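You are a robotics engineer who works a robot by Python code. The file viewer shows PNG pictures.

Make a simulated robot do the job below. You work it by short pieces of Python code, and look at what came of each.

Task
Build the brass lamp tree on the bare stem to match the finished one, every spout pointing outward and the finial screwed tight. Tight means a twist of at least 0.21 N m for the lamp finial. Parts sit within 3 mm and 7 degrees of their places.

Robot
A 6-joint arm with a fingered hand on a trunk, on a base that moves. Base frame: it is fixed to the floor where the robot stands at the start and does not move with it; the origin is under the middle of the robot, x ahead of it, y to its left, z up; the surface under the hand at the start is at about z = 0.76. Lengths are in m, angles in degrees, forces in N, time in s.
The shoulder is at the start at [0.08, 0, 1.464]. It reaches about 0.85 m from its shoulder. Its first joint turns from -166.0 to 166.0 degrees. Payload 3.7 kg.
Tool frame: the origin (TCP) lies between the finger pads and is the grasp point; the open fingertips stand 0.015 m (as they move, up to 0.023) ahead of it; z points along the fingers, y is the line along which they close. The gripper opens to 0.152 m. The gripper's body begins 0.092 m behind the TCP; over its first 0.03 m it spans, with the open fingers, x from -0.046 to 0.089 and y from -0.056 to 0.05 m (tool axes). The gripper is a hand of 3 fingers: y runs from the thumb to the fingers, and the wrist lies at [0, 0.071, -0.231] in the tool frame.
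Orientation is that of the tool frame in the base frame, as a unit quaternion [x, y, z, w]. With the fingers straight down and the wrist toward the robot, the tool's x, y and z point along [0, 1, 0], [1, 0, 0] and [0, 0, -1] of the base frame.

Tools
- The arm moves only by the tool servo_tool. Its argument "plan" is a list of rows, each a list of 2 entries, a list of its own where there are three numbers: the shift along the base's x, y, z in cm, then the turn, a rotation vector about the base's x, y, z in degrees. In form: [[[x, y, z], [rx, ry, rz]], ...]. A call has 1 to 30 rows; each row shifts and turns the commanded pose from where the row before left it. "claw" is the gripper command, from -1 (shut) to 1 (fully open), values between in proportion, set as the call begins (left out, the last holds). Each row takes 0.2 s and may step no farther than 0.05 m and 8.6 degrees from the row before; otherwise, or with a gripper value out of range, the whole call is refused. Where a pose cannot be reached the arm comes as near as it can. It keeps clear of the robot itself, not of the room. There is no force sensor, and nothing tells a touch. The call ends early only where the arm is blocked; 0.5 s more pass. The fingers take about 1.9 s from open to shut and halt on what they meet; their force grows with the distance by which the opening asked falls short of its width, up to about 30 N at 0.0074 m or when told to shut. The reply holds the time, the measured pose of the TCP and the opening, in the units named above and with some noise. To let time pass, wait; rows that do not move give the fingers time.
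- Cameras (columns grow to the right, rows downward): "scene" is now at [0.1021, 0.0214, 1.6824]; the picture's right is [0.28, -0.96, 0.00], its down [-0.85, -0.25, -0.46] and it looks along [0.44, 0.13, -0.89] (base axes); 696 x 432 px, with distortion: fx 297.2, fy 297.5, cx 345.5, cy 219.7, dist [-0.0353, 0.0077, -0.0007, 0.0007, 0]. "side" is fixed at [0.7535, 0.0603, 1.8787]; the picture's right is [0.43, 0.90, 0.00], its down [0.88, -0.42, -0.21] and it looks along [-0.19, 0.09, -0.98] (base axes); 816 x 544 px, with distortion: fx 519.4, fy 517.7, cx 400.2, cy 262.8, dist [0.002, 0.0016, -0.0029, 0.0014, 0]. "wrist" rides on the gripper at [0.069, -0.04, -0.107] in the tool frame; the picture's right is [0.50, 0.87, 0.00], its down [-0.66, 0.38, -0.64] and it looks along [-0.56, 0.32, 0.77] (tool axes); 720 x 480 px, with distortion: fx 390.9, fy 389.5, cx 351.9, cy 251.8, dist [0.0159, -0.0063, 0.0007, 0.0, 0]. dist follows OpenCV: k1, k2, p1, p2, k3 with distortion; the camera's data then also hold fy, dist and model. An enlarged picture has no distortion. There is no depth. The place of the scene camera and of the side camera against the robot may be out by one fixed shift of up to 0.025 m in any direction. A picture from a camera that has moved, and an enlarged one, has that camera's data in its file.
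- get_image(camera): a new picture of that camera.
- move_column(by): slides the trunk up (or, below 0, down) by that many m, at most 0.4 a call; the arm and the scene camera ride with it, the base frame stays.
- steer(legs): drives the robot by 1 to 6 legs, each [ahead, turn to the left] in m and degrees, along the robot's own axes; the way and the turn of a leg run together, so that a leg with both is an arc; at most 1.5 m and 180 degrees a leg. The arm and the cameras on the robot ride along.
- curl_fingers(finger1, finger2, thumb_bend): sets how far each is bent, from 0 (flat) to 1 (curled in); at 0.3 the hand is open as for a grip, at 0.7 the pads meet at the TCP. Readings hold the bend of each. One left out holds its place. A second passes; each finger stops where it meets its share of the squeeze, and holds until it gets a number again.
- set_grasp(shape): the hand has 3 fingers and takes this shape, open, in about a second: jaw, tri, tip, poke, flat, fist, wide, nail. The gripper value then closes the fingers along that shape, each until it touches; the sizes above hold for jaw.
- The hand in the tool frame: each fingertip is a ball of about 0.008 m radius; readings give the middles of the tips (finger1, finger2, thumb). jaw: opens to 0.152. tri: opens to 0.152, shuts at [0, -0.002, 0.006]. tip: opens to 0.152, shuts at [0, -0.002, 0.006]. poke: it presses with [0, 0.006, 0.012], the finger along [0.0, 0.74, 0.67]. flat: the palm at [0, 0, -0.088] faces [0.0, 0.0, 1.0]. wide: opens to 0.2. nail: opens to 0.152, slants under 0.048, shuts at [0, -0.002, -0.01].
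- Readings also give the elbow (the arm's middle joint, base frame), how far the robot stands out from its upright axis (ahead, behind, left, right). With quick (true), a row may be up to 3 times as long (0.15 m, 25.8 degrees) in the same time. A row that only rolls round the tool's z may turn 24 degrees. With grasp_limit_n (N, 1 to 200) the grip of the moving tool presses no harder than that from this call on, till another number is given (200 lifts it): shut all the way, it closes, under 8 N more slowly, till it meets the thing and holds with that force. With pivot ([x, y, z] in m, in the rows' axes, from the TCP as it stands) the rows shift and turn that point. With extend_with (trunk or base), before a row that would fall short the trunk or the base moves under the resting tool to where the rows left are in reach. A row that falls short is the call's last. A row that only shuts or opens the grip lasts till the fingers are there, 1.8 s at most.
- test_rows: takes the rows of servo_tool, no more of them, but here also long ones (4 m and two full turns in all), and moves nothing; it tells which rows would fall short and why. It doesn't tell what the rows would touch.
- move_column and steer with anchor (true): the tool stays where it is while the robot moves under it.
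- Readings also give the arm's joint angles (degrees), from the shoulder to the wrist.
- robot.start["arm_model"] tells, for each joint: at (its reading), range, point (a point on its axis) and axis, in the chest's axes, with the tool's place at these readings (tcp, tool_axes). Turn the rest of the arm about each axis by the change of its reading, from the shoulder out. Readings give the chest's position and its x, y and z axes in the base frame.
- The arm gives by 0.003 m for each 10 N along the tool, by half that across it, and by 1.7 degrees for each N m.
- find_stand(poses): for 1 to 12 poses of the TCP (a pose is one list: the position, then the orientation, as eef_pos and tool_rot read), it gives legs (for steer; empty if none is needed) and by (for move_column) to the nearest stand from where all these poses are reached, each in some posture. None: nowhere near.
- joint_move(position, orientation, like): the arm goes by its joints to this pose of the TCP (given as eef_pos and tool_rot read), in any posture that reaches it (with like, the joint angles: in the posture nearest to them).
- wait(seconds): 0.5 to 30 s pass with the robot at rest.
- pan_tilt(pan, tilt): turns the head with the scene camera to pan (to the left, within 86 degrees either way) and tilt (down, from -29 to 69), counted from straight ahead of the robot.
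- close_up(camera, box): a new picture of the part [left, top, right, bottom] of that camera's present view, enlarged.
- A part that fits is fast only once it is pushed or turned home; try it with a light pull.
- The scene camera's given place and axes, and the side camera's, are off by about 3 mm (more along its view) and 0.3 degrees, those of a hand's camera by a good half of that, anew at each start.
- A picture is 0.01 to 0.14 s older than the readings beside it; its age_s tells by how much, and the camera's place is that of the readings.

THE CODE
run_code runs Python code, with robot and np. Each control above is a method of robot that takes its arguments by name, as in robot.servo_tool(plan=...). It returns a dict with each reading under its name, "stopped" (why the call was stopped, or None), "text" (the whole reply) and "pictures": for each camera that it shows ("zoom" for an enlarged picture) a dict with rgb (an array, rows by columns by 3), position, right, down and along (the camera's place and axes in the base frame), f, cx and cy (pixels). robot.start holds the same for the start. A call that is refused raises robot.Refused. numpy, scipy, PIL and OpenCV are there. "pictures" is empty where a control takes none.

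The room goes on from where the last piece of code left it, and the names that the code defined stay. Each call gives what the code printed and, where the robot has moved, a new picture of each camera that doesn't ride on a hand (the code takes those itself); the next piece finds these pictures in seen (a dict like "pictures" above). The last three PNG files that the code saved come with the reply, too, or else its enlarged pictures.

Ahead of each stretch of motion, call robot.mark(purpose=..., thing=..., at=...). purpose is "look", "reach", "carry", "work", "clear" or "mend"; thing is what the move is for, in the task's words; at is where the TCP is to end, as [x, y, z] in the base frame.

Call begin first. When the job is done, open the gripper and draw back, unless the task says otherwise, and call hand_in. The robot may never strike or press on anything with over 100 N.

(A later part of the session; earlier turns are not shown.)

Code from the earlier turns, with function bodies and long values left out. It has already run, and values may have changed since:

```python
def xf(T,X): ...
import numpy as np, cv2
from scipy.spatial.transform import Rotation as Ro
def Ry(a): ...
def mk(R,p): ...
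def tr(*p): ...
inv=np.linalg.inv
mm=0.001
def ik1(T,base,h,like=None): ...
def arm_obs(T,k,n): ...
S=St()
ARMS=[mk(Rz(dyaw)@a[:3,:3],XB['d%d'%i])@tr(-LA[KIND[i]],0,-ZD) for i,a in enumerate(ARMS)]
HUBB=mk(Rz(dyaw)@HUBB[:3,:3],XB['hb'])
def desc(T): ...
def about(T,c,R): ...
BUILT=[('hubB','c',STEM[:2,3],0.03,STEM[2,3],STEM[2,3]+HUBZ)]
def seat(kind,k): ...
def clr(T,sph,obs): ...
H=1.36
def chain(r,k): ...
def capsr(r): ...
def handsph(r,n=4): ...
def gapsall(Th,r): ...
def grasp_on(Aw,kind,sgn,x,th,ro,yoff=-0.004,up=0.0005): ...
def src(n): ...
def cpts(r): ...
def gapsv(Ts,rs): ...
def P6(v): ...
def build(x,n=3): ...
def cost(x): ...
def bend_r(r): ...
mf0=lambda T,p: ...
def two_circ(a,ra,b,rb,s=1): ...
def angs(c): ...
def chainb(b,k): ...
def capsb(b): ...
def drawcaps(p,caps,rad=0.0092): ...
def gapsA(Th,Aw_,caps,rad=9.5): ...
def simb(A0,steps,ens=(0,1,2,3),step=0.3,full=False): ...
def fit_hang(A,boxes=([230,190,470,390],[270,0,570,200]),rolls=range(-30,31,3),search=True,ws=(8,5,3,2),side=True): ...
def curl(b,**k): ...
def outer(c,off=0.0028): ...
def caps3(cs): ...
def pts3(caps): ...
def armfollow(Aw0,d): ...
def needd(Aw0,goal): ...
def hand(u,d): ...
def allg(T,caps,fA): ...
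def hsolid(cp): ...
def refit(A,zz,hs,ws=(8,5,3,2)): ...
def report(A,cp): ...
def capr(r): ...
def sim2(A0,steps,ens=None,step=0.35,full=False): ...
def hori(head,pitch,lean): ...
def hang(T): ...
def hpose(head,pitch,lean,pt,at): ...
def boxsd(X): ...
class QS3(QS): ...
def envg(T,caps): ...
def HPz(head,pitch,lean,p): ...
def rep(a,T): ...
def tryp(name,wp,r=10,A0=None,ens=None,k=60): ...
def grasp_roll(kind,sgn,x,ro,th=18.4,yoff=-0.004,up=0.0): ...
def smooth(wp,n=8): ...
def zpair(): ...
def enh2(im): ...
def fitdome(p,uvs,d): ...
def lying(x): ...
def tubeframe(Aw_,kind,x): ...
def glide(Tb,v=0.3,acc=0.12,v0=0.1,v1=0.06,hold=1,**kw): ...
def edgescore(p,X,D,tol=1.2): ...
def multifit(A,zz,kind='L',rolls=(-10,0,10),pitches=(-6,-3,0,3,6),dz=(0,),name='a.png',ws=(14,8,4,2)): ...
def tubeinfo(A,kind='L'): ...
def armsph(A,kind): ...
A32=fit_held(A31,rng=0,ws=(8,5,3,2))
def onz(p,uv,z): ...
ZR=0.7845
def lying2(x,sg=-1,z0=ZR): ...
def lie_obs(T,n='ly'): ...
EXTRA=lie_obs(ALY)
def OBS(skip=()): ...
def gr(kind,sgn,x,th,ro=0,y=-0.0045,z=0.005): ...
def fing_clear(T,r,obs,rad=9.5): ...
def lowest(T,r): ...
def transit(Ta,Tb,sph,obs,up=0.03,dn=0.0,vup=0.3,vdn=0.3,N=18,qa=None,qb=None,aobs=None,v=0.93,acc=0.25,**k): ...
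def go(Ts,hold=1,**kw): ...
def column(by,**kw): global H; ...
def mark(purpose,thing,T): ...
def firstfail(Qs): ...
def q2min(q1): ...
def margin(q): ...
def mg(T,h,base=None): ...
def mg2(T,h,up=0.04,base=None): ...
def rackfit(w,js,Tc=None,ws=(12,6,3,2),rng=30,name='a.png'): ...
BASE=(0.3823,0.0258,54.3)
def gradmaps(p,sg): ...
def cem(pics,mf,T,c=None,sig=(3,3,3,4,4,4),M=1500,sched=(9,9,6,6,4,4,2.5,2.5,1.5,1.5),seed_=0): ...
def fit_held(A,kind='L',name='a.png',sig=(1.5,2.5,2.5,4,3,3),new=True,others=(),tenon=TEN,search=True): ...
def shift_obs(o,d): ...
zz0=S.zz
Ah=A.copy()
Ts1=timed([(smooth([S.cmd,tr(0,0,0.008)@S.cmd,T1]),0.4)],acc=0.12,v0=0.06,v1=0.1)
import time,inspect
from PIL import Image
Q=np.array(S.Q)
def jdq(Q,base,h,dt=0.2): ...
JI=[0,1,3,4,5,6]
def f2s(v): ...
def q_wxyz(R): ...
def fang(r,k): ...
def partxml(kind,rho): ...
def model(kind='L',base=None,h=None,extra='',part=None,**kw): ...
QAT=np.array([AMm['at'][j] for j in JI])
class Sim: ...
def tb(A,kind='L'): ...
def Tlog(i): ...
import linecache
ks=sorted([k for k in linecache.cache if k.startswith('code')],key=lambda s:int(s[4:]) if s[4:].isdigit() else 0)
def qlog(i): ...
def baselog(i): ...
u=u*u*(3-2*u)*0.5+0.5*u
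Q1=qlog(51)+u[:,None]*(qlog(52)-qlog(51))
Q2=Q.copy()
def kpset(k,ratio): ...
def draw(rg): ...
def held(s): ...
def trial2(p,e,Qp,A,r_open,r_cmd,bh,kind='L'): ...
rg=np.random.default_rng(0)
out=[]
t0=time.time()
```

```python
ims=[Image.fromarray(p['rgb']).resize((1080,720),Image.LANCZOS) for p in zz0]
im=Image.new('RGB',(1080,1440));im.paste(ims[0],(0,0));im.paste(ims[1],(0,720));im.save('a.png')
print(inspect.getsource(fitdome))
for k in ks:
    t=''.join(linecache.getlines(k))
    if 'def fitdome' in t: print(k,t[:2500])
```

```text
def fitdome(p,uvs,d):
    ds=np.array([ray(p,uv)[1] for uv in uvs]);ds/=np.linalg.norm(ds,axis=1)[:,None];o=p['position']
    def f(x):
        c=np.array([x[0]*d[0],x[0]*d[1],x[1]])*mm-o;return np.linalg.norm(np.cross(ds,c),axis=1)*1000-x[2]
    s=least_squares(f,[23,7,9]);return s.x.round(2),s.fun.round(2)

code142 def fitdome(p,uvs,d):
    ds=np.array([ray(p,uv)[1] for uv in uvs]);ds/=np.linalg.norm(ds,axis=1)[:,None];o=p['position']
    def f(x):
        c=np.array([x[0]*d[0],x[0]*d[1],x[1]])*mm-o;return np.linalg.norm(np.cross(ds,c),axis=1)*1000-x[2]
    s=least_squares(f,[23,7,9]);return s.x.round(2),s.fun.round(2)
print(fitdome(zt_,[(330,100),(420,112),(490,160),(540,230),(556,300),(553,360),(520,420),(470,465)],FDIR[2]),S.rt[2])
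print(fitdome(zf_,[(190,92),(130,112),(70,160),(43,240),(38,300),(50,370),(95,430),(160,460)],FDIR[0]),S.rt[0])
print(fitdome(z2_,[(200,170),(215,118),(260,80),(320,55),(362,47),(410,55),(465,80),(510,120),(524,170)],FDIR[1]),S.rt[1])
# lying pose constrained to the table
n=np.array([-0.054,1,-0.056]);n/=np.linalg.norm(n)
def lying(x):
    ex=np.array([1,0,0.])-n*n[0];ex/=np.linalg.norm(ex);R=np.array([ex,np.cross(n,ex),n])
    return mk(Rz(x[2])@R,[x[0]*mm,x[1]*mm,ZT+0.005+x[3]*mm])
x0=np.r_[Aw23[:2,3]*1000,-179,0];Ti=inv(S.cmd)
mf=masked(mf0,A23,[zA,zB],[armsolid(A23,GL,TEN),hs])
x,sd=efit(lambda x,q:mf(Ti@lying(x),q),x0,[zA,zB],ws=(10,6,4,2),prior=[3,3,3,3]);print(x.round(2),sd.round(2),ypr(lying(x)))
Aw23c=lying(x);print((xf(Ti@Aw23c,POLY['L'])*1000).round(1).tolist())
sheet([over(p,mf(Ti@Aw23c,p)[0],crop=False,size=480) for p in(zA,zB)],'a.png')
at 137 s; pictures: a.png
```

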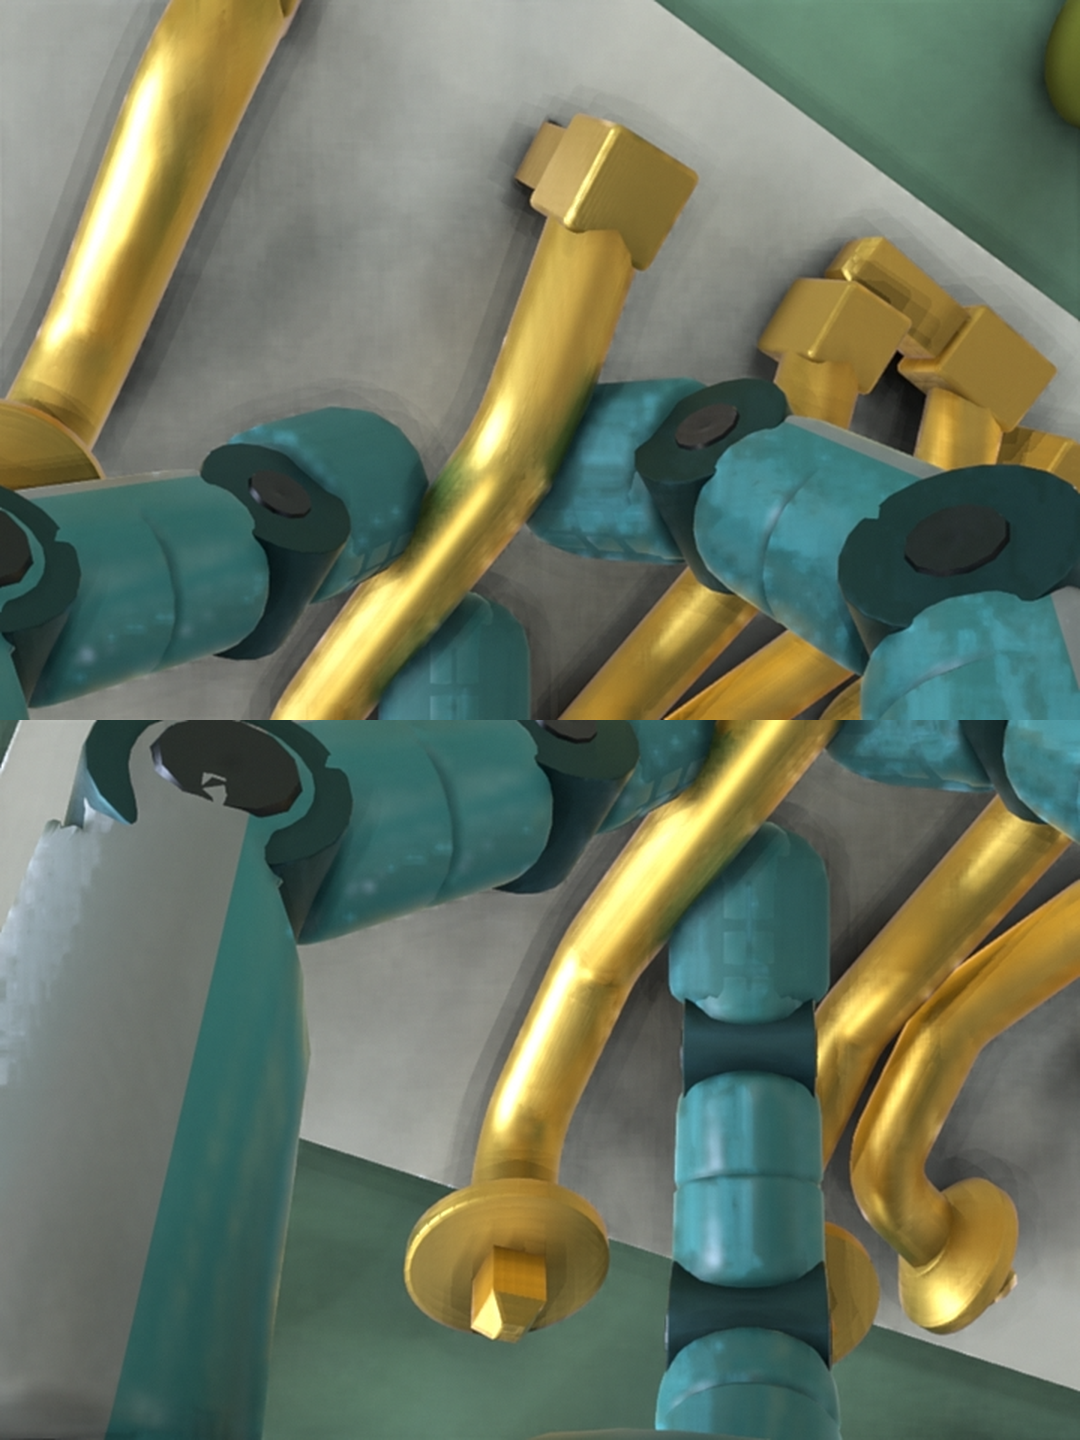

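```python
def draw(rg):
    p=dict(mu=rg.uniform(0.6,1.5),tau=rg.choice([0.005,0.01,0.02]),d=rg.choice([0.95,0.98,0.99]),imp=rg.choice([1,10,50]),noslip=rg.choice([3,10]),condim=rg.choice([3,4,6]),tors=rg.choice([0.002,0.005]),rho=rg.uniform(3000,8500),rad=rg.uniform(0.0072,0.0085),dt=0.002,fm=rg.choice([0.015,0.03,0.05]))
    k=np.exp(rg.uniform(np.log(0.8),np.log(8)));ratio=[(1,1,1,1),(1,1,0.5,0.25),(1,1,0.3,0.1),(0.5,1,1,0.5),(2,1,0.5,0.5),(1,1,0.44,0.24),(0.3,1,0.5,0.25)][rg.integers(7)];p['kp']=kpset(k,ratio)
    return p,dict(k=k,ratio=ratio,zoh=bool(rg.integers(2)),lag=rg.choice([0.05,0.1,0.2]),dz=rg.uniform(-2.5,1.5))
def settle(m,q,A,r_open,r_cmd,it=2):
    """find the start pose that ends in the measured one after the squeeze"""
    A0=A.copy();c=np.zeros(3)
    for i in range(it+1):
        s=Sim(m,q,r_open,A0);m.opt.gravity[2]=0;s.close(r_cmd,0.24,n=12);m.opt.gravity[2]=-9.81;s.step(0.4)
        if not held(s): 
            if i==0: A0=tr(0,0,-0.002*np.sign(tb(A)[3]-8))@A0;continue
            return None
        e_=tb(s.A())[3]-tb(A)[3]
        if abs(e_)<0.4: break
        A0=tr(0,0,-np.clip(e_,-3,3)*mm*0.8)@A0
    return s
POST=[];rg=np.random.default_rng(1);t0=time.time();n=0
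A2_=about(Ah,np.array([0,-0.0018,0.0041]),Ry(-3.5));print(tb(A2_),tb(Ah))
while time.time()-t0<280:
    p,e=draw(rg);n+=1;D=tr(0,0,e['dz']*mm)
    b1=baselog(51);s1=settle(model('L',base=b1[0],h=b1[1],**p),Q1[0],D@tr(0,-0.001,0)@A32,[18.5,18.5,17.5],[15,14.8,10.1])
    if s1 is None: continue
    s1.step(2.0)
    if not held(s1): continue
    b2=baselog(67);s2=settle(model('L',base=b2[0],h=b2[1],**p),Q2[0],D@tr(0,-0.0005,0)@A2_,[18.6,18.6,15.0],[17.6,17.6,12.2])
    if s2 is None: continue
    s2.step(2.0)
    if not held(s2): continue
    o=dict(t1=s1.tips(),t2=s2.tips(),F1=s1.forces(),F2=s2.forces(),a1=tb(inv(D)@s1.A()),a2=tb(inv(D)@s2.A()))
    s1.move(np.r_[Q1,Q1[-1:],Q1[-1:]],zoh=e['zoh'],lag=e['lag']);s2.move(np.r_[Q2,Q2[-1:],Q2[-1:]],zoh=e['zoh'],lag=e['lag']);o['h']=(held(s1),held(s2))
    POST.append((p,e,o))
print(n,len(POST),[sum(o['h']==h for _,_,o in POST) for h in((0,0),(0,1),(1,0),(1,1))])
def pline(p,e): return 'mu %.2f tau %.3f d %.2f imp %2d cd %d m %3.0f k %.1f rad %.1f dz %.1f z%d '%(p['mu'],p['tau'],p['d'],p['imp'],p['condim'],p['rho']/8500*168,e['k'],p['rad']*1000,e['dz'],e['zoh'])+str(e['ratio'])
for p,e,o in POST:
    if not o['h'][1]: print(pline(p,e),np.array(o['h'],int),'F1',o['F1'][:,0].round(1),'th',o['t1'][2,1:].round(1),'f',o['t1'][0].round(1),o['a1'][3],'| F2',o['F2'][:,0].round(1),o['t2'][2,1:].round(1),o['a2'][1:6:2])
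```

```text
[-2.0, 4.4, -1.8, 4.1, -1.7, 3.8, 19.9] [-2.0, 5.3, -1.8, 4.1, -1.7, 2.9, 19.8]
460 230 [4, 3, 16, 207]
mu 0.71 tau 0.010 d 0.98 imp  1 cd 6 m  88 k 1.0 rad 7.5 dz 0.1 z1 (1, 1, 0.3, 0.1) [1 0] F1 [1.4 1.7 3.1] th [-13.9   8.3] f [13.5  8.5  6.9] 11.0 | F2 [0.4 0.5 0.9] [-13.1   6.9] [5.4, 4.5, 3.5]
mu 1.15 tau 0.010 d 0.95 imp  1 cd 6 m  76 k 1.0 rad 7.7 dz -0.8 z0 (1, 1, 1, 1) [1 0] F1 [1.5 1.7 3.1] th [-13.5   7.7] f [14.2  8.9  6.9] 10.8 | F2 [0.2 0.3 0.5] [-12.6   6.5] [5.2, 3.7, 2.3]
mu 1.37 tau 0.010 d 0.98 imp  1 cd 6 m 142 k 1.5 rad 7.4 dz 0.8 z0 (1, 1, 0.5, 0.25) [1 0] F1 [1.7 2.2 4. ] th [-13.1   7.8] f [13.9  8.6  7. ] 11.1 | F2 [0.5 0.7 1.3] [-13.    6.8] [4.8, 4.1, 3.4]
mu 1.17 tau 0.020 d 0.99 imp 50 cd 3 m 149 k 1.6 rad 8.2 dz -1.1 z0 (1, 1, 0.5, 0.25) [1 0] F1 [2.8 3.1 5.8] th [-14.2   8.3] f [14.7  9.1  7.4] 11.1 | F2 [0.3 0.6 1. ] [-12.8   6.7] [6.9, 2.9, -1.2]
mu 1.25 tau 0.010 d 0.99 imp 10 cd 3 m 141 k 0.9 rad 8.4 dz -1.3 z1 (1, 1, 0.3, 0.1) [1 0] F1 [1.7 1.9 3.6] th [-15.1   9. ] f [15.   9.3  7.9] 11.1 | F2 [0.3 0.6 1. ] [-13.5   7.1] [5.1, 4.1, 3.2]
mu 1.10 tau 0.010 d 0.95 imp  1 cd 4 m 156 k 1.8 rad 8.1 dz -1.0 z1 (0.3, 1, 0.5, 0.25) [1 0] F1 [2.8 2.9 5.6] th [-13.6   8. ] f [14.3  9.7  7.4] 11.2 | F2 [0.4 0.7 1.1] [-12.8   6.7] [6.0, 3.8, 1.6]
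mu 1.20 tau 0.020 d 0.95 imp  1 cd 6 m 118 k 0.9 rad 7.7 dz 1.2 z0 (2, 1, 0.5, 0.5) [0 0] F1 [0.9 1.1 2. ] th [-12.9   7.7] f [13.9  8.3  6.9] 11.2 | F2 [0.5 0.5 1. ] [-13.3   6.9] [5.1, 4.6, 4.0]
mu 1.16 tau 0.020 d 0.95 imp  1 cd 4 m 112 k 0.9 rad 7.8 dz 1.2 z1 (1, 1, 0.5, 0.25) [0 0] F1 [0.9 1.1 2. ] th [-12.8   7.7] f [13.8  8.5  6.9] 11.1 | F2 [0.4 0.4 0.9] [-13.2   6.9] [4.9, 4.2, 3.5]
mu 1.39 tau 0.010 d 0.99 imp  1 cd 6 m 129 k 0.9 rad 7.7 dz 0.5 z0 (1, 1, 0.3, 0.1) [1 0] F1 [1.2 1.4 2.7] th [-14.    8.5] f [14.3  8.8  7.4] 11.2 | F2 [0.4 0.4 0.9] [-13.4   7.1] [4.8, 4.1, 3.5]
mu 1.05 tau 0.005 d 0.95 imp 10 cd 3 m 136 k 0.9 rad 8.5 dz -0.5 z0 (0.5, 1, 1, 0.5) [1 0] F1 [1.7 1.8 3.6] th [-14.7   8.2] f [14.4 10.2  7.3] 11.0 | F2 [0.3 0.8 1.1] [-13.5   6.9] [4.9, 3.2, 1.5]
mu 0.78 tau 0.010 d 0.99 imp 10 cd 6 m 162 k 1.8 rad 7.8 dz 0.3 z1 (1, 1, 0.5, 0.25) [1 0] F1 [2.7 3.  5.8] th [-13.9   8.1] f [14.2  8.9  7.2] 11.1 | F2 [0.9 1.  2. ] [-13.3   6.9] [4.7, 4.2, 3.6]
mu 1.40 tau 0.005 d 0.95 imp  1 cd 6 m 162 k 1.2 rad 7.9 dz -1.3 z0 (1, 1, 0.44, 0.24) [1 0] F1 [2.3 2.6 4.9] th [-14.5   8.5] f [14.7  9.2  7.5] 11.4 | F2 [0.3 0.6 0.9] [-13.    6.8] [5.5, 4.1, 2.7]
mu 1.01 tau 0.020 d 0.99 imp  1 cd 3 m  60 k 2.6 rad 7.3 dz 0.4 z0 (1, 1, 0.44, 0.24) [1 0] F1 [2.4 3.2 5.6] th [-12.5   7.5] f [12.8  8.1  6.4] 11.1 | F2 [0. 0. 0.] [-12.1   6.4] [19.7, 10.4, 1.1]
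mu 1.20 tau 0.010 d 0.98 imp 10 cd 4 m 152 k 1.2 rad 8.1 dz -1.4 z1 (1, 1, 0.5, 0.25) [1 0] F1 [2.3 2.5 4.8] th [-14.4   8.4] f [14.8  9.2  7.5] 11.4 | F2 [0.4 0.6 0.9] [-12.9   6.8] [4.9, 3.9, 2.9]
mu 1.42 tau 0.010 d 0.95 imp 10 cd 3 m 116 k 4.0 rad 7.9 dz -2.0 z1 (2, 1, 0.5, 0.5) [1 0] F1 [ 5.9  6.3 12.5] th [-13.1   7.8] f [14.   8.5  6.9] 11.3 | F2 [0.3 0.7 1. ] [-12.3   6.4] [4.6, 4.1, 3.6]
mu 1.03 tau 0.020 d 0.98 imp 50 cd 4 m 116 k 1.3 rad 8.3 dz -1.9 z1 (1, 1, 0.44, 0.24) [1 0] F1 [2.2 2.3 4.5] th [-14.1   8.3] f [14.2  9.   7.2] 11.1 | F2 [0.3 0.5 1. ] [-13.    6.8] [9.2, 5.2, 1.1]
mu 1.13 tau 0.010 d 0.98 imp 50 cd 4 m 137 k 3.3 rad 7.8 dz -1.5 z1 (0.3, 1, 0.5, 0.25) [1 0] F1 [4.6 4.7 9.3] th [-13.1   7.8] f [14.   9.4  7.2] 11.1 | F2 [0.4 0.6 1. ] [-12.4   6.5] [7.3, 4.3, 1.3]
mu 0.68 tau 0.010 d 0.99 imp 10 cd 6 m 128 k 0.8 rad 8.1 dz 0.9 z1 (1, 1, 1, 1) [0 0] F1 [1.3 1.4 2.9] th [-14.2   8. ] f [13.7  9.2  6.9] 11.0 | F2 [0.7 0.7 1.4] [-14.    7.1] [4.6, 4.0, 3.4]
mu 0.73 tau 0.010 d 0.99 imp  1 cd 6 m 166 k 5.8 rad 7.6 dz -1.3 z1 (1, 1, 0.5, 0.25) [1 0] F1 [ 9.1  9.4 18.5] th [-13.5   8. ] f [13.8  8.7  7. ] 11.1 | F2 [0.7 1.1 1.9] [-12.4   6.5] [7.4, 4.3, 1.2]
mu 1.02 tau 0.020 d 0.95 imp 10 cd 4 m 147 k 2.1 rad 7.5 dz 0.8 z0 (1, 1, 0.5, 0.25) [0 0] F1 [1.8 2.1 3.9] th [-12.3   7.4] f [13.7  8.3  6.8] 11.1 | F2 [0.6 0.6 1.3] [-12.8   6.7] [5.8, 4.5, 3.2]
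at 137 s; pictures: none, as the robot has not moved
```

```python
def harsh(m,tv=0.2,kp=(2500,2500,1500,120,120,60)):
    for n in range(6): m.actuator_gainprm[n,0]=kp[n];m.actuator_biasprm[n,1]=-kp[n];m.actuator_biasprm[n,2]=-kp[n]*tv
def move2(s,Q,dt=0.2,cb=None,sub=2):
    Q=np.array(Q,float)
    for i in range(len(Q)-1):
        for j in range(sub): s.d.ctrl[:6]=np.radians(Q[i]+(Q[i+1]-Q[i])*(j+1)/sub-QAT);s.step(dt/sub)
        if cb: cb(i,s)
    s.q=Q[-1]
cnt={};t0=time.time();HR=[]
for p,e,o in POST[:110]:
    D=tr(0,0,e['dz']*mm);row=[]
    for tv in (0.03,0.2):
        b1=baselog(51);m=model('L',base=b1[0],h=b1[1],**p);harsh(m,tv);s1=settle(m,Q1[0],D@tr(0,-0.001,0)@A32,[18.5,18.5,17.5],[15,14.8,10.1])
        b2=baselog(67);m=model('L',base=b2[0],h=b2[1],**p);harsh(m,tv);s2=settle(m,Q2[0],D@tr(0,-0.0005,0)@A2_,[18.6,18.6,15.0],[17.6,17.6,12.2])
        if s1 is None or s2 is None: continue
        lost=[None,None]
        def cbk(k):
            def f(i,s):
                if lost[k] is None and not held(s): lost[k]=i
            return f
        move2(s1,np.r_[Q1,Q1[-1:],Q1[-1:]],cb=cbk(0));move2(s2,np.r_[Q2,Q2[-1:],Q2[-1:]],cb=cbk(1))
        key=(tv,int(lost[0] is None),int(lost[1] is None));cnt[key]=cnt.get(key,0)+1;row.append((tv,lost,tb(inv(D)@s1.A())[3] if held(s1) else None,tb(inv(D)@s2.A())[1:6:2] if held(s2) else None))
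    HR.append(row)
    if time.time()-t0>280: break
print(sorted(cnt.items()))
for (p,e,o),row in list(zip(POST,HR))[:30]: print(pline(p,e),row)
```

```text
[((0.03, 0, 0), 21), ((0.03, 0, 1), 15), ((0.03, 1, 0), 13), ((0.03, 1, 1), 59), ((0.2, 0, 0), 6), ((0.2, 0, 1), 8), ((0.2, 1, 0), 7), ((0.2, 1, 1), 87)]
mu 1.06 tau 0.020 d 0.99 imp  1 cd 6 m  93 k 2.1 rad 7.8 dz -2.4 z1 (1, 1, 0.44, 0.24) [(0.03, [None, 17], 17.3, None), (0.2, [None, None], 12.7, [10.4, 8.2, 6.0])]
mu 1.28 tau 0.020 d 0.98 imp 50 cd 4 m  92 k 2.0 rad 7.8 dz -1.5 z1 (1, 1, 1, 1) [(0.03, [None, None], 15.6, [12.3, 7.0, 1.8]), (0.2, [None, None], 13.8, [8.7, 5.9, 3.1])]
mu 1.28 tau 0.005 d 0.95 imp 10 cd 3 m 164 k 1.5 rad 8.1 dz 1.4 z1 (0.5, 1, 1, 0.5) [(0.03, [None, None], 10.8, [5.6, 4.8, 4.0]), (0.2, [None, None], 9.0, [5.0, 4.4, 3.8])]
mu 1.06 tau 0.005 d 0.95 imp 10 cd 4 m 126 k 2.7 rad 8.4 dz -2.3 z1 (1, 1, 1, 1) [(0.03, [None, None], 11.6, [5.2, 3.9, 2.5]), (0.2, [None, None], 11.5, [5.2, 4.5, 3.9])]
mu 1.47 tau 0.010 d 0.98 imp 50 cd 4 m  73 k 2.0 rad 8.2 dz 0.9 z1 (1, 1, 0.5, 0.25) [(0.03, [None, None], 12.8, [5.7, 5.2, 4.8]), (0.2, [None, None], 12.1, [5.5, 5.4, 5.2])]
mu 1.27 tau 0.020 d 0.98 imp 50 cd 4 m  61 k 1.5 rad 7.6 dz -0.1 z0 (0.3, 1, 0.5, 0.25) [(0.03, [8, 19], None, None), (0.2, [None, None], 14.5, [7.6, 5.9, 4.2])]
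mu 1.33 tau 0.020 d 0.98 imp 10 cd 6 m  62 k 2.4 rad 7.8 dz -1.6 z1 (1, 1, 0.3, 0.1) [(0.03, [None, None], 15.3, [9.3, 6.5, 3.6]), (0.2, [None, None], 13.1, [8.3, 6.4, 4.5])]
mu 1.11 tau 0.005 d 0.98 imp 50 cd 4 m 153 k 1.6 rad 8.2 dz -1.5 z0 (2, 1, 0.5, 0.5) [(0.03, [None, None], 13.5, [7.7, 5.2, 2.7]), (0.2, [None, None], 11.5, [5.1, 4.0, 2.9])]
mu 0.74 tau 0.005 d 0.99 imp 50 cd 6 m  75 k 1.1 rad 8.1 dz -1.8 z0 (1, 1, 0.5, 0.25) [(0.03, [None, None], 12.6, [7.3, 5.1, 2.9]), (0.2, [None, None], 11.4, [5.5, 4.4, 3.3])]
mu 0.71 tau 0.010 d 0.98 imp  1 cd 6 m  88 k 1.0 rad 7.5 dz 0.1 z1 (1, 1, 0.3, 0.1) [(0.03, [4, 4], None, None), (0.2, [11, 10], None, None)]
mu 1.15 tau 0.010 d 0.95 imp  1 cd 6 m  76 k 1.0 rad 7.7 dz -0.8 z0 (1, 1, 1, 1) [(0.03, [None, 14], 14.0, None), (0.2, [None, None], 12.1, [7.9, 5.1, 2.4])]
mu 0.72 tau 0.005 d 0.98 imp 10 cd 4 m 105 k 3.4 rad 7.3 dz -2.0 z1 (0.3, 1, 0.5, 0.25) [(0.03, [None, 3], 11.6, None), (0.2, [None, None], 11.3, [9.8, 7.1, 4.4])]
mu 0.85 tau 0.010 d 0.98 imp 10 cd 6 m 105 k 2.3 rad 7.9 dz -2.3 z1 (0.3, 1, 0.5, 0.25) [(0.03, [None, 2], 12.9, None), (0.2, [None, 5], 11.7, None)]
mu 0.95 tau 0.020 d 0.98 imp 10 cd 4 m 103 k 3.1 rad 8.4 dz -2.3 z0 (2, 1, 0.5, 0.5) [(0.03, [None, None], 14.9, [9.1, 8.4, 7.7]), (0.2, [None, None], 12.9, [8.2, 7.5, 6.8])]
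mu 0.84 tau 0.020 d 0.98 imp  1 cd 3 m  90 k 1.1 rad 8.3 dz 0.8 z1 (1, 1, 0.44, 0.24) [(0.03, [7, 19], None, None), (0.2, [9, None], None, [6.6, 5.7, 4.8])]
mu 0.76 tau 0.005 d 0.98 imp 10 cd 6 m 113 k 2.8 rad 7.9 dz 0.6 z1 (0.5, 1, 1, 0.5) [(0.03, [None, None], 10.1, [5.3, 4.1, 2.9]), (0.2, [None, None], 9.9, [5.3, 4.5, 3.8])]
mu 0.85 tau 0.020 d 0.99 imp  1 cd 6 m  78 k 3.4 rad 7.8 dz -2.4 z1 (1, 1, 0.3, 0.1) [(0.03, [None, None], 15.1, [10.5, 7.0, 3.6]), (0.2, [None, None], 13.5, [9.2, 6.4, 3.6])]
mu 1.35 tau 0.010 d 0.95 imp  1 cd 3 m 160 k 2.2 rad 8.1 dz 0.0 z0 (1, 1, 0.5, 0.25) [(0.03, [None, None], 13.2, [6.2, 5.6, 5.0]), (0.2, [None, None], 12.2, [5.7, 5.1, 4.5])]
mu 0.92 tau 0.005 d 0.99 imp 10 cd 3 m  81 k 3.3 rad 7.8 dz -2.1 z1 (1, 1, 0.3, 0.1) [(0.03, [None, None], 11.6, [6.3, 5.3, 4.3]), (0.2, [None, None], 11.3, [10.8, 3.5, -3.8])]
mu 1.03 tau 0.005 d 0.98 imp 10 cd 6 m 103 k 2.3 rad 7.6 dz -1.4 z0 (1, 1, 0.44, 0.24) [(0.03, [None, None], 11.7, [7.2, 5.2, 3.1]), (0.2, [None, None], 11.4, [5.8, 4.5, 3.1])]
mu 1.48 tau 0.020 d 0.95 imp 50 cd 4 m  69 k 4.3 rad 7.5 dz -2.3 z0 (0.3, 1, 0.5, 0.25) [(0.03, [None, None], 14.7, [9.8, 8.7, 7.7]), (0.2, [None, None], 13.0, [8.9, 7.9, 6.9])]
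mu 1.21 tau 0.010 d 0.98 imp 10 cd 4 m  93 k 2.0 rad 7.9 dz -1.9 z1 (1, 1, 0.5, 0.25) [(0.03, [None, None], 13.2, [7.1, 4.4, 1.7]), (0.2, [None, None], 12.1, [6.0, 4.7, 3.4])]
mu 1.32 tau 0.010 d 0.95 imp 10 cd 4 m 156 k 1.0 rad 8.4 dz -0.7 z0 (0.3, 1, 0.5, 0.25) [(0.03, [5, 5], None, None), (0.2, [None, 12], 13.3, None)]
mu 1.40 tau 0.020 d 0.98 imp  1 cd 3 m  91 k 1.2 rad 8.2 dz -0.4 z1 (1, 1, 1, 1) [(0.03, [14, None], None, [8.2, 6.5, 4.8]), (0.2, [None, None], 53.9, [6.7, 4.9, 3.1])]
mu 0.93 tau 0.020 d 0.95 imp  1 cd 4 m 135 k 4.3 rad 7.9 dz -0.6 z1 (0.3, 1, 0.5, 0.25) [(0.03, [19, 1], None, None), (0.2, [None, None], 13.3, [7.5, 4.8, 2.1])]
mu 1.44 tau 0.020 d 0.99 imp  1 cd 3 m 138 k 2.5 rad 7.9 dz -2.1 z1 (1, 1, 0.44, 0.24) [(0.03, [None, 23], 84.5, None)]
mu 1.42 tau 0.010 d 0.99 imp 10 cd 4 m  92 k 1.3 rad 8.0 dz -2.2 z0 (1, 1, 0.3, 0.1) [(0.03, [None, None], 13.1, [7.6, 4.9, 2.3]), (0.2, [None, None], 11.9, [6.3, 5.1, 4.0])]
mu 0.99 tau 0.010 d 0.99 imp 10 cd 6 m 160 k 2.4 rad 7.5 dz -1.1 z1 (1, 1, 0.44, 0.24) [(0.03, [None, 8], 13.1, None), (0.2, [None, 12], 12.1, None)]
mu 1.09 tau 0.010 d 0.98 imp  1 cd 6 m 128 k 5.4 rad 8.5 dz -1.4 z0 (1, 1, 0.44, 0.24) [(0.03, [None, None], 12.5, [4.3, 2.6, 0.9]), (0.2, [None, None], 11.7, [3.8, 3.1, 2.5])]
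mu 1.37 tau 0.010 d 0.98 imp  1 cd 6 m 142 k 1.5 rad 7.4 dz 0.8 z0 (1, 1, 0.5, 0.25) [(0.03, [5, 8], None, None), (0.2, [16, 11], None, None)]
at 137 s; pictures: none, as the robot has not moved
```

```python
from concurrent.futures import ThreadPoolExecutor
BOTH=[(p,e) for (p,e,o),row in zip(POST,HR) if row and row[0][0]==0.03 and row[0][1][0] is not None and row[0][1][1] is not None]
print(len(BOTH))
for p,e in BOTH: print(pline(p,e))
def holexml(Tw,wd=0.0091,depth=0.024,top=0.0,ext=0.15,name='h'):
    s=f'<body name="{name}" pos="{f2s(Tw[:3,3])}" quat="{f2s(q_wxyz(Tw[:3,:3]))}">';h=wd/2
    for sx,sy in((1,0),(-1,0),(0,1),(0,-1)):
        a=ext/2 if sx==1 else 0.01
        s+=f'<geom type="box" contype="4" conaffinity="3" pos="{sx*(h+a)} {sy*(h+0.015)} {top-depth/2}" size="{a if sx else h} {0.035 if sx else 0.015} {depth/2}"/>'
    return s+'</body>'
AW0=ARMS[1].copy();print(desc(AW0),ZR)
def ikpath(Ts,q,base=None,h=None):
    out=[]
    for T in Ts: q=ik1(T,BASE if base is None else base,H if h is None else h,q);out.append(q)
    return np.array(out)
def upsample(Q,f): u=np.linspace(0,len(Q)-1,int(round((len(Q)-1)/f))+1);return np.stack([np.interp(u,np.arange(len(Q)),Q[:,j]) for j in range(6)],1)
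def g1(p,e,x,z,rf,rt,th=17,speeds=(1,2),kind='L',sgn=1,verbose=False,y=None):
    y=(rf+1.6)/2-13.2-0.8 if y is None else y
    Tg=AW0@gr(kind,sgn,x*mm,th,0,y=y*mm,z=(z+e['dz'])*mm);q=ik1(Tg,BASE,H,Q2[0])
    m=model(kind,extra=holexml(AW0,top=-0.0005),**p);harsh(m,0.03);s=Sim(m,q,[rf,rf,-y+13],Aw=AW0);s.step(0.1);s.close([rf,rf,rt],0.5,n=10,Fmax=30);s.step(0.2);D=inv(tr(0,0,e['dz']*mm))
    if verbose: print('closed',tb(D@s.A(),kind),s.forces().round(1).tolist(),s.tips().round(1).tolist())
    Ql=ikpath([tr(0,0,z_)@Tg for z_ in (0,0.002,0.006,0.012,0.02,0.03,0.04,0.05)],q);move2(s,Ql);s.step(0.2);res=[held(s)];A1=s.A()
    if verbose: print('lifted',tb(D@s.A(),kind),s.forces().round(1).tolist(),s.tips().round(1).tolist())
    F=s.forces()[:,0];mv_=[]
    for i,sp in enumerate(speeds):
        if res[-1]:
            Qc=Q2+(Ql[-1]-Q2[0])*np.linspace(1,0,len(Q2))[:,None];Qc=upsample(Qc if i%2==0 else Qc[::-1],sp);move2(s,np.r_[Qc,Qc[-1:]]);res.append(held(s));mv_.append(np.abs(xf(s.A(),[0,0,-0.02])-xf(A1,[0,0,-0.02])).max()*1000)
            if verbose: print('carried',tb(D@s.A(),kind),s.forces().round(1).tolist())
        else: res.append(False);mv_.append(np.nan)
    return np.r_[res,mv_,F,tb(D@A1,kind)[3],np.degrees(np.arccos(np.clip((Tg@A1)[2,2],-1,1)))]
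t0=time.time();print(g1(*BOTH[0],48,6.6,17.6,12,verbose=True).round(1));print(g1(*BOTH[0],48,6.6,12,8,verbose=True).round(1));print(time.time()-t0)
```

```text
21
mu 1.27 tau 0.020 d 0.98 imp 50 cd 4 m  61 k 1.5 rad 7.6 dz -0.1 z0 (0.3, 1, 0.5, 0.25)
mu 0.71 tau 0.010 d 0.98 imp  1 cd 6 m  88 k 1.0 rad 7.5 dz 0.1 z1 (1, 1, 0.3, 0.1)
mu 0.84 tau 0.020 d 0.98 imp  1 cd 3 m  90 k 1.1 rad 8.3 dz 0.8 z1 (1, 1, 0.44, 0.24)
mu 1.32 tau 0.010 d 0.95 imp 10 cd 4 m 156 k 1.0 rad 8.4 dz -0.7 z0 (0.3, 1, 0.5, 0.25)
mu 0.93 tau 0.020 d 0.95 imp  1 cd 4 m 135 k 4.3 rad 7.9 dz -0.6 z1 (0.3, 1, 0.5, 0.25)
mu 1.37 tau 0.010 d 0.98 imp  1 cd 6 m 142 k 1.5 rad 7.4 dz 0.8 z0 (1, 1, 0.5, 0.25)
mu 1.17 tau 0.020 d 0.99 imp 50 cd 3 m 149 k 1.6 rad 8.2 dz -1.1 z0 (1, 1, 0.5, 0.25)
mu 1.31 tau 0.010 d 0.95 imp  1 cd 4 m  92 k 1.0 rad 7.7 dz 1.0 z1 (1, 1, 0.5, 0.25)
mu 1.01 tau 0.020 d 0.99 imp 50 cd 3 m 137 k 1.1 rad 8.2 dz 0.3 z1 (1, 1, 1, 1)
mu 1.03 tau 0.010 d 0.98 imp 50 cd 4 m  72 k 0.8 rad 7.9 dz 1.3 z0 (0.3, 1, 0.5, 0.25)
mu 1.10 tau 0.010 d 0.95 imp  1 cd 4 m 156 k 1.8 rad 8.1 dz -1.0 z1 (0.3, 1, 0.5, 0.25)
mu 1.34 tau 0.020 d 0.99 imp  1 cd 3 m 149 k 1.2 rad 8.1 dz 0.3 z1 (0.5, 1, 1, 0.5)
mu 1.20 tau 0.020 d 0.95 imp  1 cd 6 m 118 k 0.9 rad 7.7 dz 1.2 z0 (2, 1, 0.5, 0.5)
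mu 1.16 tau 0.020 d 0.95 imp  1 cd 4 m 112 k 0.9 rad 7.8 dz 1.2 z1 (1, 1, 0.5, 0.25)
mu 1.02 tau 0.010 d 0.99 imp 10 cd 6 m 158 k 1.8 rad 8.0 dz 0.1 z1 (1, 1, 0.5, 0.25)
mu 0.92 tau 0.010 d 0.99 imp 50 cd 6 m  77 k 1.8 rad 7.3 dz 0.4 z0 (1, 1, 0.3, 0.1)
mu 1.39 tau 0.010 d 0.99 imp  1 cd 6 m 129 k 0.9 rad 7.7 dz 0.5 z0 (1, 1, 0.3, 0.1)
mu 1.16 tau 0.020 d 0.95 imp 50 cd 6 m 119 k 1.9 rad 7.8 dz 0.3 z0 (1, 1, 0.3, 0.1)
mu 1.05 tau 0.005 d 0.95 imp 10 cd 3 m 136 k 0.9 rad 8.5 dz -0.5 z0 (0.5, 1, 1, 0.5)
mu 0.78 tau 0.010 d 0.99 imp 10 cd 6 m 162 k 1.8 rad 7.8 dz 0.3 z1 (1, 1, 0.5, 0.25)
mu 0.92 tau 0.010 d 0.95 imp 50 cd 4 m  92 k 0.9 rad 8.4 dz 0.5 z1 (0.5, 1, 1, 0.5)
p [721.75  55.26 784.64] yaw -176.15 tilt(x,y) [-0.43 -0.03] 0.7845
closed [-2.9, 7.3, -2.7, 6.9, -2.4, 6.5, 20.2] [[0.8, 1.0], [0.5, 0.3], [1.8, 0.7]] [[14.9, 9.5, 6.3], [-15.1, 9.2, 6.4], [-0.0, -12.9, 6.8]]
lifted [-2.5, 7.5, -2.5, 7.1, -2.5, 6.6, 20.1] [[0.7, 0.4], [0.7, 0.5], [1.3, 0.2]] [[14.9, 9.4, 6.3], [-15.1, 9.5, 6.5], [-0.2, -12.9, 6.8]]
carried [-2.5, 11.1, -2.5, 9.9, -2.6, 8.6, 21.9] [[0.7, 0.1], [0.4, 0.4], [1.2, 0.5]]
carried [-19977.2, 12542.1, -20016.7, 12520.1, -20056.2, 12498.1, -7502.5] [[0.0, 0.0], [0.0, 0.0], [0.0, 0.0]]
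[    1.      1.      0.      4.7 23450.8     0.7     0.7     1.3     7.1     3.3]
closed [-3.0, 7.8, -3.0, 7.4, -2.9, 7.0, 20.1] [[2.5, 2.2], [2.4, 1.2], [6.9, 4.0]] [[10.1, 8.7, 6.8], [-10.1, 8.6, 6.8], [-0.1, -12.2, 8.3]]
lifted [-2.4, 7.8, -2.4, 7.3, -2.5, 6.8, 20.1] [[2.7, 1.0], [2.8, 1.0], [5.5, 0.6]] [[10.1, 9.1, 6.9], [-10.1, 9.2, 6.9], [-0.2, -12.0, 8.3]]
carried [-2.5, 10.5, -2.5, 10.3, -2.6, 10.2, 21.9] [[2.8, 1.5], [2.7, 1.4], [5.6, 0.8]]
carried [-203.8, 1954.8, -208.5, 1954.4, -213.2, 1954.0, -478.0] [[0.0, 0.0], [0.0, 0.0], [0.0, 0.0]]
[   1.     1.     0.     3.6 1904.8    2.7    2.8    5.5    7.3    1.7]
0.9501545429229736
at 137 s; pictures: none, as the robot has not moved
```

```python
def grid(fn,cases,ens,tmax=280):
    t0=time.time();R_={}
    with ThreadPoolExecutor(2) as ex:
        for c in cases:
            if time.time()-t0>tmax: break
            R_[c]=np.array(list(ex.map(lambda pe:fn(pe[0],pe[1],*c),ens)))
            r=R_[c];ok=r[:,0]>0
            print(c,'lift %d carry %d fast %d'%tuple(r[:,:3].sum(0)),'move mm',np.nanmedian(np.where(r[:,1:3]>0,r[:,3:5],np.nan),0).round(1),'F',np.median(r[ok,5:8],0).round(1),'z %.1f tilt %.1f/%.1f'%(np.median(r[ok,8]),np.median(r[ok,9]),np.max(r[ok,9]) if ok.any() else 0))
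    print(time.time()-t0);return R_
import warnings;warnings.filterwarnings('ignore')
R1_=grid(g1,[(48,z,rf,rt) for rf,rt in((17.6,12),(14,9),(11,7.5),(8,7)) for z in(2,4,6,8)]+[(59,z,rf,rt) for rf,rt in((14,9),(11,7.5)) for z in(2,4,6)],BOTH)
```

```text
(48, 2, 17.6, 12) lift 14 carry 0 fast 0 move mm [nan nan] F [0.4 0.6 1. ] z 3.6 tilt 14.3/52.4
(48, 4, 17.6, 12) lift 19 carry 3 fast 0 move mm [3.7 nan] F [0.5 0.8 1.4] z 4.4 tilt 6.9/36.6
(48, 6, 17.6, 12) lift 18 carry 5 fast 0 move mm [3.1 nan] F [1. 1. 2.] z 6.7 tilt 3.9/13.9
(48, 8, 17.6, 12) lift 7 carry 1 fast 0 move mm [2.6 nan] F [1.3 1.3 2.7] z 9.0 tilt 3.4/6.7
(48, 2, 14, 9) lift 20 carry 20 fast 18 move mm [ 7.9 17.1] F [1.3 1.7 3. ] z 2.3 tilt 5.1/6.7
(48, 4, 14, 9) lift 21 carry 21 fast 16 move mm [ 3.8 13.6] F [1.9 2.  3.9] z 4.5 tilt 4.6/7.7
(48, 6, 14, 9) lift 21 carry 21 fast 7 move mm [3.1 4.7] F [2.2 2.4 4.9] z 6.8 tilt 2.6/6.2
(48, 8, 14, 9) lift 21 carry 16 fast 3 move mm [2.6 4.4] F [2.4 2.2 4.7] z 9.8 tilt 1.1/6.8
(48, 2, 11, 7.5) lift 20 carry 20 fast 20 move mm [ 6.8 14.2] F [2.2 2.5 4.7] z 2.3 tilt 6.1/7.9
(48, 4, 11, 7.5) lift 20 carry 20 fast 20 move mm [4.3 9.6] F [2.7 2.8 5.5] z 4.5 tilt 5.6/8.6
(48, 6, 11, 7.5) lift 21 carry 21 fast 14 move mm [2.6 4. ] F [3.  3.1 6. ] z 6.9 tilt 4.0/7.5
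(48, 8, 11, 7.5) lift 21 carry 17 fast 4 move mm [2.6 5.3] F [3.4 3.  6.5] z 10.0 tilt 1.9/8.6
(48, 2, 8, 7) lift 19 carry 19 fast 19 move mm [ 7.3 13.2] F [2.8 3.  5.9] z 2.4 tilt 6.3/9.4
(48, 4, 8, 7) lift 20 carry 20 fast 20 move mm [ 4.6 10.2] F [3.3 3.4 6.6] z 4.7 tilt 6.0/9.9
(48, 6, 8, 7) lift 21 carry 21 fast 20 move mm [2.9 8.5] F [3.6 3.8 7.2] z 6.9 tilt 5.0/9.3
(48, 8, 8, 7) lift 20 carry 18 fast 9 move mm [3.  6.4] F [3.9 3.7 7.6] z 10.1 tilt 3.2/9.4
(59, 2, 14, 9) lift 13 carry 13 fast 12 move mm [ 3.6 11.1] F [1.9 1.6 3.5] z 3.6 tilt 5.7/7.0
(59, 4, 14, 9) lift 20 carry 20 fast 16 move mm [2.7 6.5] F [2.1 2.  4.1] z 5.0 tilt 4.7/6.7
(59, 6, 14, 9) lift 20 carry 20 fast 13 move mm [2.3 9.3] F [2.3 2.3 4.6] z 7.0 tilt 1.8/5.6
(59, 2, 11, 7.5) lift 14 carry 14 fast 14 move mm [4.4 6.8] F [2.6 2.6 5.1] z 3.7 tilt 4.8/7.7
(59, 4, 11, 7.5) lift 21 carry 21 fast 21 move mm [2.9 7.3] F [2.7 2.8 5.5] z 4.9 tilt 5.1/7.9
(59, 6, 11, 7.5) lift 20 carry 20 fast 15 move mm [3.4 8.8] F [3.3 3.2 6.7] z 7.0 tilt 3.1/8.2
185.75475072860718
at 137 s; pictures: none, as the robot has not moved
```

```python
print([b[0] for b in BUILT],[e[0] for e in EXTRA])
RO=[10.5,10.5,22.5]
for j in (5,2):
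    o=OBS(skip=('a%d'%j,'rack'))
    for sgn in (1,-1):
        for x,th,ro in ((0.048,17,0),(0.048,17,8),(0.048,12,0),(0.042,17,0),(0.037,17,0),(0.052,17,0),(0.052,17,-8),(0.056,17,0)):
            T=ARMS[j]@gr('L',sgn,x,th,ro,y=-0.0079,z=0.0045);Gh=gr('L',sgn,x,th-3,ro,y=-0.0035,z=0.0045)
            print(j,sgn,x,th,ro,fing_clear(T,RO,o),lowest(T,RO),'pick',[mg2(T,h) for h in (1.475,1.44)],'seats',[max(mg2(seat('L',k)@Gh,h) for h in (1.475,1.44)) for k in range(4)])
print('lying')
for sgn in (1,-1):
  for ro in (90,-90):
    G_=grasp_roll('L',sgn,0.057,ro);T=seat('L',0)@G_
    print(sgn,ro,'z_arm',G_[:3,2].round(2),'y_arm',G_[:3,1].round(2),[[mg2(seat('L',k)@G_,h) for h in (1.475,1.42,1.36,1.3)] for k in range(4)])
```

```text
['hubB'] ['lyt0', 'lyt1', 'lyt2', 'lyt3', 'lyd', 'lyb']
5 1 0.048 17 0 [(12.8, 'a6t1'), (1.6, 'a6d'), (1.8, 'a4p')] [6.8 0.6 4.4] pick [7, 0] seats [-99, 25, 31, -10]
5 1 0.048 17 8 [(15.4, 'a6t1'), (4.1, 'a6d'), (-1.2, 'a4d')] [8.7 2.5 2.2] pick [11, 4] seats [-2, 24, 24, -5]
5 1 0.048 12 0 [(11.6, 'a6t1'), (1.2, 'a6d'), (3.5, 'a4d')] [5.9 1.4 4.3] pick [6, -1] seats [-99, 33, 33, -11]
5 1 0.042 17 0 [(12.5, 'a6t0'), (-0.4, 'a6d'), (7.0, 'a4d')] [8.9 2.6 6.4] pick [7, 0] seats [-99, 25, 32, -10]
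5 1 0.037 17 0 [(12.8, 'a6t0'), (-0.9, 'a6d'), (11.5, 'a4d')] [10.5  4.3  8.1] pick [7, 0] seats [-99, 30, 33, -10]
5 1 0.052 17 0 [(13.3, 'a6t1'), (3.8, 'a6d'), (-1.7, 'a4p')] [ 5.5 -0.8  3. ] pick [6, 0] seats [-99, 26, 30, -10]
5 1 0.052 17 -8 [(10.4, 'a6t1'), (1.7, 'a6d'), (2.9, 'a4d')] [ 3.7 -2.6  5.3] pick [-1, -3] seats [-99, 27, 26, -14]
5 1 0.056 17 0 [(13.7, 'a6t1'), (6.4, 'a6d'), (-4.7, 'a4p')] [ 4.1 -2.1  1.7] pick [6, 0] seats [-99, 26, 29, -10]
5 -1 0.048 17 0 [(1.8, 'a4d'), (13.0, 'a4t1'), (1.8, 'a6p')] [0.6 6.8 4.4] pick [54, 46] seats [30, -99, -12, 36]
5 -1 0.048 17 8 [(4.3, 'a4d'), (15.6, 'a4t1'), (-1.1, 'a6d')] [2.5 8.7 2.2] pick [42, 40] seats [25, -2, -8, 33]
5 -1 0.048 12 0 [(1.4, 'a4d'), (11.8, 'a4t1'), (3.5, 'a6d')] [1.4 5.9 4.3] pick [55, 47] seats [35, -99, -13, 38]
5 -1 0.042 17 0 [(-0.2, 'a4d'), (12.6, 'a4t0'), (7.0, 'a6d')] [2.6 8.9 6.4] pick [54, 46] seats [33, -99, -12, 37]
5 -1 0.037 17 0 [(-0.8, 'a4d'), (12.9, 'a4t0'), (11.5, 'a6d')] [ 4.3 10.5  8.1] pick [55, 46] seats [32, -99, -12, 37]
5 -1 0.052 17 0 [(4.0, 'a4d'), (13.4, 'a4t1'), (-1.7, 'a6p')] [-0.8  5.5  3. ] pick [54, 45] seats [28, -99, -12, 35]
5 -1 0.052 17 -8 [(1.9, 'a4d'), (10.6, 'a4t1'), (2.8, 'a6d')] [-2.6  3.7  5.3] pick [54, 46] seats [31, -99, -15, 24]
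5 -1 0.056 17 0 [(6.6, 'a4d'), (13.9, 'a4t1'), (-4.8, 'a6p')] [-2.1  4.1  1.7] pick [54, 45] seats [28, -99, -12, 33]
2 1 0.048 17 0 [(0.9, 'lyt1'), (-10.9, 'lyt1'), (22.9, 'lyt1')] [7.1 0.9 4.7] pick [12, 6] seats [-99, 25, 31, -10]
2 1 0.048 17 8 [(1.4, 'lyt1'), (-9.6, 'lyt1'), (22.4, 'lyt1')] [9.  2.8 2.5] pick [20, 14] seats [-2, 24, 24, -5]
2 1 0.048 12 0 [(0.5, 'lyt1'), (-10.3, 'lyt1'), (22.8, 'lyt1')] [6.2 1.7 4.6] pick [10, 4] seats [-99, 33, 33, -11]
2 1 0.042 17 0 [(4.2, 'lyt1'), (-7.9, 'lyt1'), (25.8, 'lyt1')] [9.2 2.9 6.7] pick [12, 6] seats [-99, 25, 32, -10]
2 1 0.037 17 0 [(6.9, 'lyt1'), (-5.3, 'lyt1'), (28.2, 'lyt1')] [10.8  4.6  8.4] pick [12, 6] seats [-99, 30, 33, -10]
2 1 0.052 17 0 [(-1.2, 'lyt1'), (-13.0, 'lyt1'), (21.0, 'lyt1')] [ 5.8 -0.5  3.3] pick [12, 6] seats [-99, 26, 30, -10]
2 1 0.052 17 -8 [(-1.1, 'lyt1'), (-14.6, 'lyt1'), (21.3, 'lyt1')] [ 4.  -2.3  5.6] pick [5, 0] seats [-99, 27, 26, -14]
2 1 0.056 17 0 [(-3.3, 'lyt1'), (-15.2, 'lyt1'), (19.2, 'lyt1')] [ 4.4 -1.8  2. ] pick [12, 6] seats [-99, 26, 29, -10]
2 -1 0.048 17 0 [(15.7, 'lyt1'), (25.0, 'lyt1'), (-6.4, 'lyt1')] [0.9 7.1 4.7] pick [46, 37] seats [30, -99, -12, 36]
2 -1 0.048 17 8 [(15.7, 'lyt1'), (25.5, 'lyt1'), (-7.1, 'lyt1')] [2.8 9.  2.5] pick [45, 36] seats [25, -2, -8, 33]
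2 -1 0.048 12 0 [(15.5, 'lyt1'), (24.8, 'lyt1'), (-6.6, 'lyt1')] [1.7 6.2 4.6] pick [44, 38] seats [35, -99, -13, 38]
2 -1 0.042 17 0 [(18.4, 'lyt1'), (28.0, 'lyt1'), (-3.1, 'lyt1')] [2.9 9.2 6.7] pick [46, 38] seats [33, -99, -12, 37]
2 -1 0.037 17 0 [(20.7, 'lyt1'), (26.9, 'lyb'), (-0.4, 'lyt1')] [ 4.6 10.8  8.4] pick [46, 38] seats [32, -99, -12, 37]
2 -1 0.052 17 0 [(13.9, 'lyt1'), (23.1, 'lyt1'), (-8.6, 'lyt1')] [-0.5  5.8  3.3] pick [46, 37] seats [28, -99, -12, 35]
2 -1 0.052 17 -8 [(13.6, 'lyt1'), (22.5, 'lyt1'), (-7.5, 'lyt1')] [-2.3  4.   5.6] pick [24, 19] seats [31, -99, -15, 24]
2 -1 0.056 17 0 [(12.4, 'lyt1'), (21.2, 'lyt1'), (-10.8, 'lyt1')] [-1.8  4.4  2. ] pick [45, 37] seats [28, -99, -12, 33]
lying
1 90 z_arm [ 0.  1. -0.] y_arm [0.32 0.   0.95] [[-99, 6, 21, 13], [-99, -99, -99, -99], [-99, -99, -99, -99], [36, 41, 33, 26]]
1 -90 z_arm [-0. -1. -0.] y_arm [-0.32  0.   -0.95] [[-99, -99, -99, -99], [-99, -99, -99, 1], [-99, -99, -2, 8], [-99, -99, -99, -99]]
-1 90 z_arm [ 0. -1. -0.] y_arm [ 0.32 -0.    0.95] [[-99, -99, -99, -99], [-99, -99, 18, 10], [19, 5, -2, -4], [-99, -99, -99, -99]]
-1 -90 z_arm [-0.  1. -0.] y_arm [-0.32 -0.   -0.95] [[-99, -99, -99, 15], [-99, -99, -99, -99], [-99, -99, -99, -99], [-99, -99, -9, 1]]
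at 137 s; pictures: none, as the robot has not moved
```

```python
hs_=handsph([0.0125,0.0125,0.012]) if False else handsph(0.012)
for nm,sgn,k,filled in (('arm7',1,3,(0,1)),('arm7',1,3,(0,1,2)),('floor',-1,2,(0,1,3))):
    o=OBS()+sum([arm_obs(seat('L',j),'L','L%d'%j) for j in filled],[])
    for x in (0.052,0.058,0.064):
        T=seat('L',k)@grasp_roll('L',sgn,x,90,yoff=-0.0035,up=0.003)
        print(nm,filled,x,[clr(tr(0,0,dz)@T,hs_,o) for dz in (0,0.015,0.03,0.06)],clr(T,handsph(0.024),o))
R2_=grid(g1,[(x,z,rf,rt,th) for x,th in((37,12),(37,17),(42,17)) for rf,rt in((10.5,7.5),(13,7.5)) for z in(4.5,6.5)],BOTH)
```

```text
arm7 (0, 1) 0.052 [(np.float64(28.7), 'hubB'), (np.float64(29.7), 'hubB'), (np.float64(33.2), 'hubB'), (np.float64(38.0), 'stem')] (np.float64(23.6), 'dome')
arm7 (0, 1) 0.058 [(np.float64(32.4), 'dome'), (np.float64(35.0), 'hubB'), (np.float64(37.7), 'hubB'), (np.float64(43.6), 'stem')] (np.float64(24.7), 'dome')
arm7 (0, 1) 0.064 [(np.float64(33.8), 'dome'), (np.float64(40.4), 'hubB'), (np.float64(42.4), 'hubB'), (np.float64(49.3), 'stem')] (np.float64(26.5), 'dome')
arm7 (0, 1, 2) 0.052 [(np.float64(-10.7), 'L2t2'), (np.float64(-11.9), 'L2t2'), (np.float64(-16.2), 'L2d'), (np.float64(2.7), 'L2p')] (np.float64(-10.7), 'L2t2')
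arm7 (0, 1, 2) 0.058 [(np.float64(-12.8), 'L2t2'), (np.float64(-17.9), 'L2t2'), (np.float64(-18.1), 'L2d'), (np.float64(-0.4), 'L2p')] (np.float64(-12.8), 'L2t2')
arm7 (0, 1, 2) 0.064 [(np.float64(-11.5), 'L2t2'), (np.float64(-20.9), 'L2t2'), (np.float64(-16.1), 'L2d'), (np.float64(-2.5), 'L2p')] (np.float64(-11.5), 'L2t2')
floor (0, 1, 3) 0.052 [(np.float64(16.9), 'L3d'), (np.float64(16.1), 'L3d'), (np.float64(18.2), 'L3d'), (np.float64(30.8), 'L3d')] (np.float64(16.9), 'L3d')
floor (0, 1, 3) 0.058 [(np.float64(22.6), 'L3d'), (np.float64(21.9), 'L3d'), (np.float64(23.5), 'L3d'), (np.float64(33.9), 'L3d')] (np.float64(22.6), 'L3d')
floor (0, 1, 3) 0.064 [(np.float64(28.3), 'L3d'), (np.float64(27.9), 'L3d'), (np.float64(28.9), 'L3d'), (np.float64(37.5), 'L3d')] (np.float64(26.5), 'dome')
(37, 4.5, 10.5, 7.5, 12) lift 21 carry 21 fast 14 move mm [ 4.8 14.2] F [3.  3.2 5.8] z 5.0 tilt 6.6/10.6
(37, 6.5, 10.5, 7.5, 12) lift 21 carry 19 fast 5 move mm [ 4.3 17.7] F [3.3 3.2 6.6] z 7.5 tilt 3.3/13.2
(37, 4.5, 13, 7.5, 12) lift 21 carry 21 fast 6 move mm [3.9 7.6] F [2.9 2.6 5.2] z 5.0 tilt 6.7/10.5
(37, 6.5, 13, 7.5, 12) lift 21 carry 15 fast 3 move mm [4.2 9.3] F [3.2 2.8 6.1] z 7.4 tilt 4.0/12.0
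(37, 4.5, 10.5, 7.5, 17) lift 21 carry 21 fast 14 move mm [ 5.2 13.3] F [3.1 3.  5.8] z 5.1 tilt 6.4/10.1
(37, 6.5, 10.5, 7.5, 17) lift 21 carry 21 fast 4 move mm [ 3.8 12.7] F [3.3 3.1 6.4] z 7.6 tilt 3.1/11.5
(37, 4.5, 13, 7.5, 17) lift 21 carry 21 fast 10 move mm [3.3 9.9] F [2.9 2.6 5.1] z 5.0 tilt 6.3/10.0
(37, 6.5, 13, 7.5, 17) lift 21 carry 18 fast 3 move mm [4.1 8.6] F [3.2 2.8 6.1] z 7.4 tilt 4.7/11.7
(42, 4.5, 10.5, 7.5, 17) lift 21 carry 21 fast 16 move mm [ 5.3 13.8] F [2.9 2.9 5.9] z 5.1 tilt 5.8/9.2
(42, 6.5, 10.5, 7.5, 17) lift 21 carry 21 fast 10 move mm [ 3.1 11. ] F [3.2 3.4 6.3] z 7.7 tilt 2.7/8.3
(42, 4.5, 13, 7.5, 17) lift 21 carry 21 fast 15 move mm [ 4.5 10.2] F [2.6 2.6 5.2] z 5.0 tilt 4.9/9.9
(42, 6.5, 13, 7.5, 17) lift 21 carry 21 fast 5 move mm [2.9 5.3] F [2.8 3.1 5.9] z 7.6 tilt 2.1/8.6
127.76899361610413
at 137 s; pictures: none, as the robot has not moved
```

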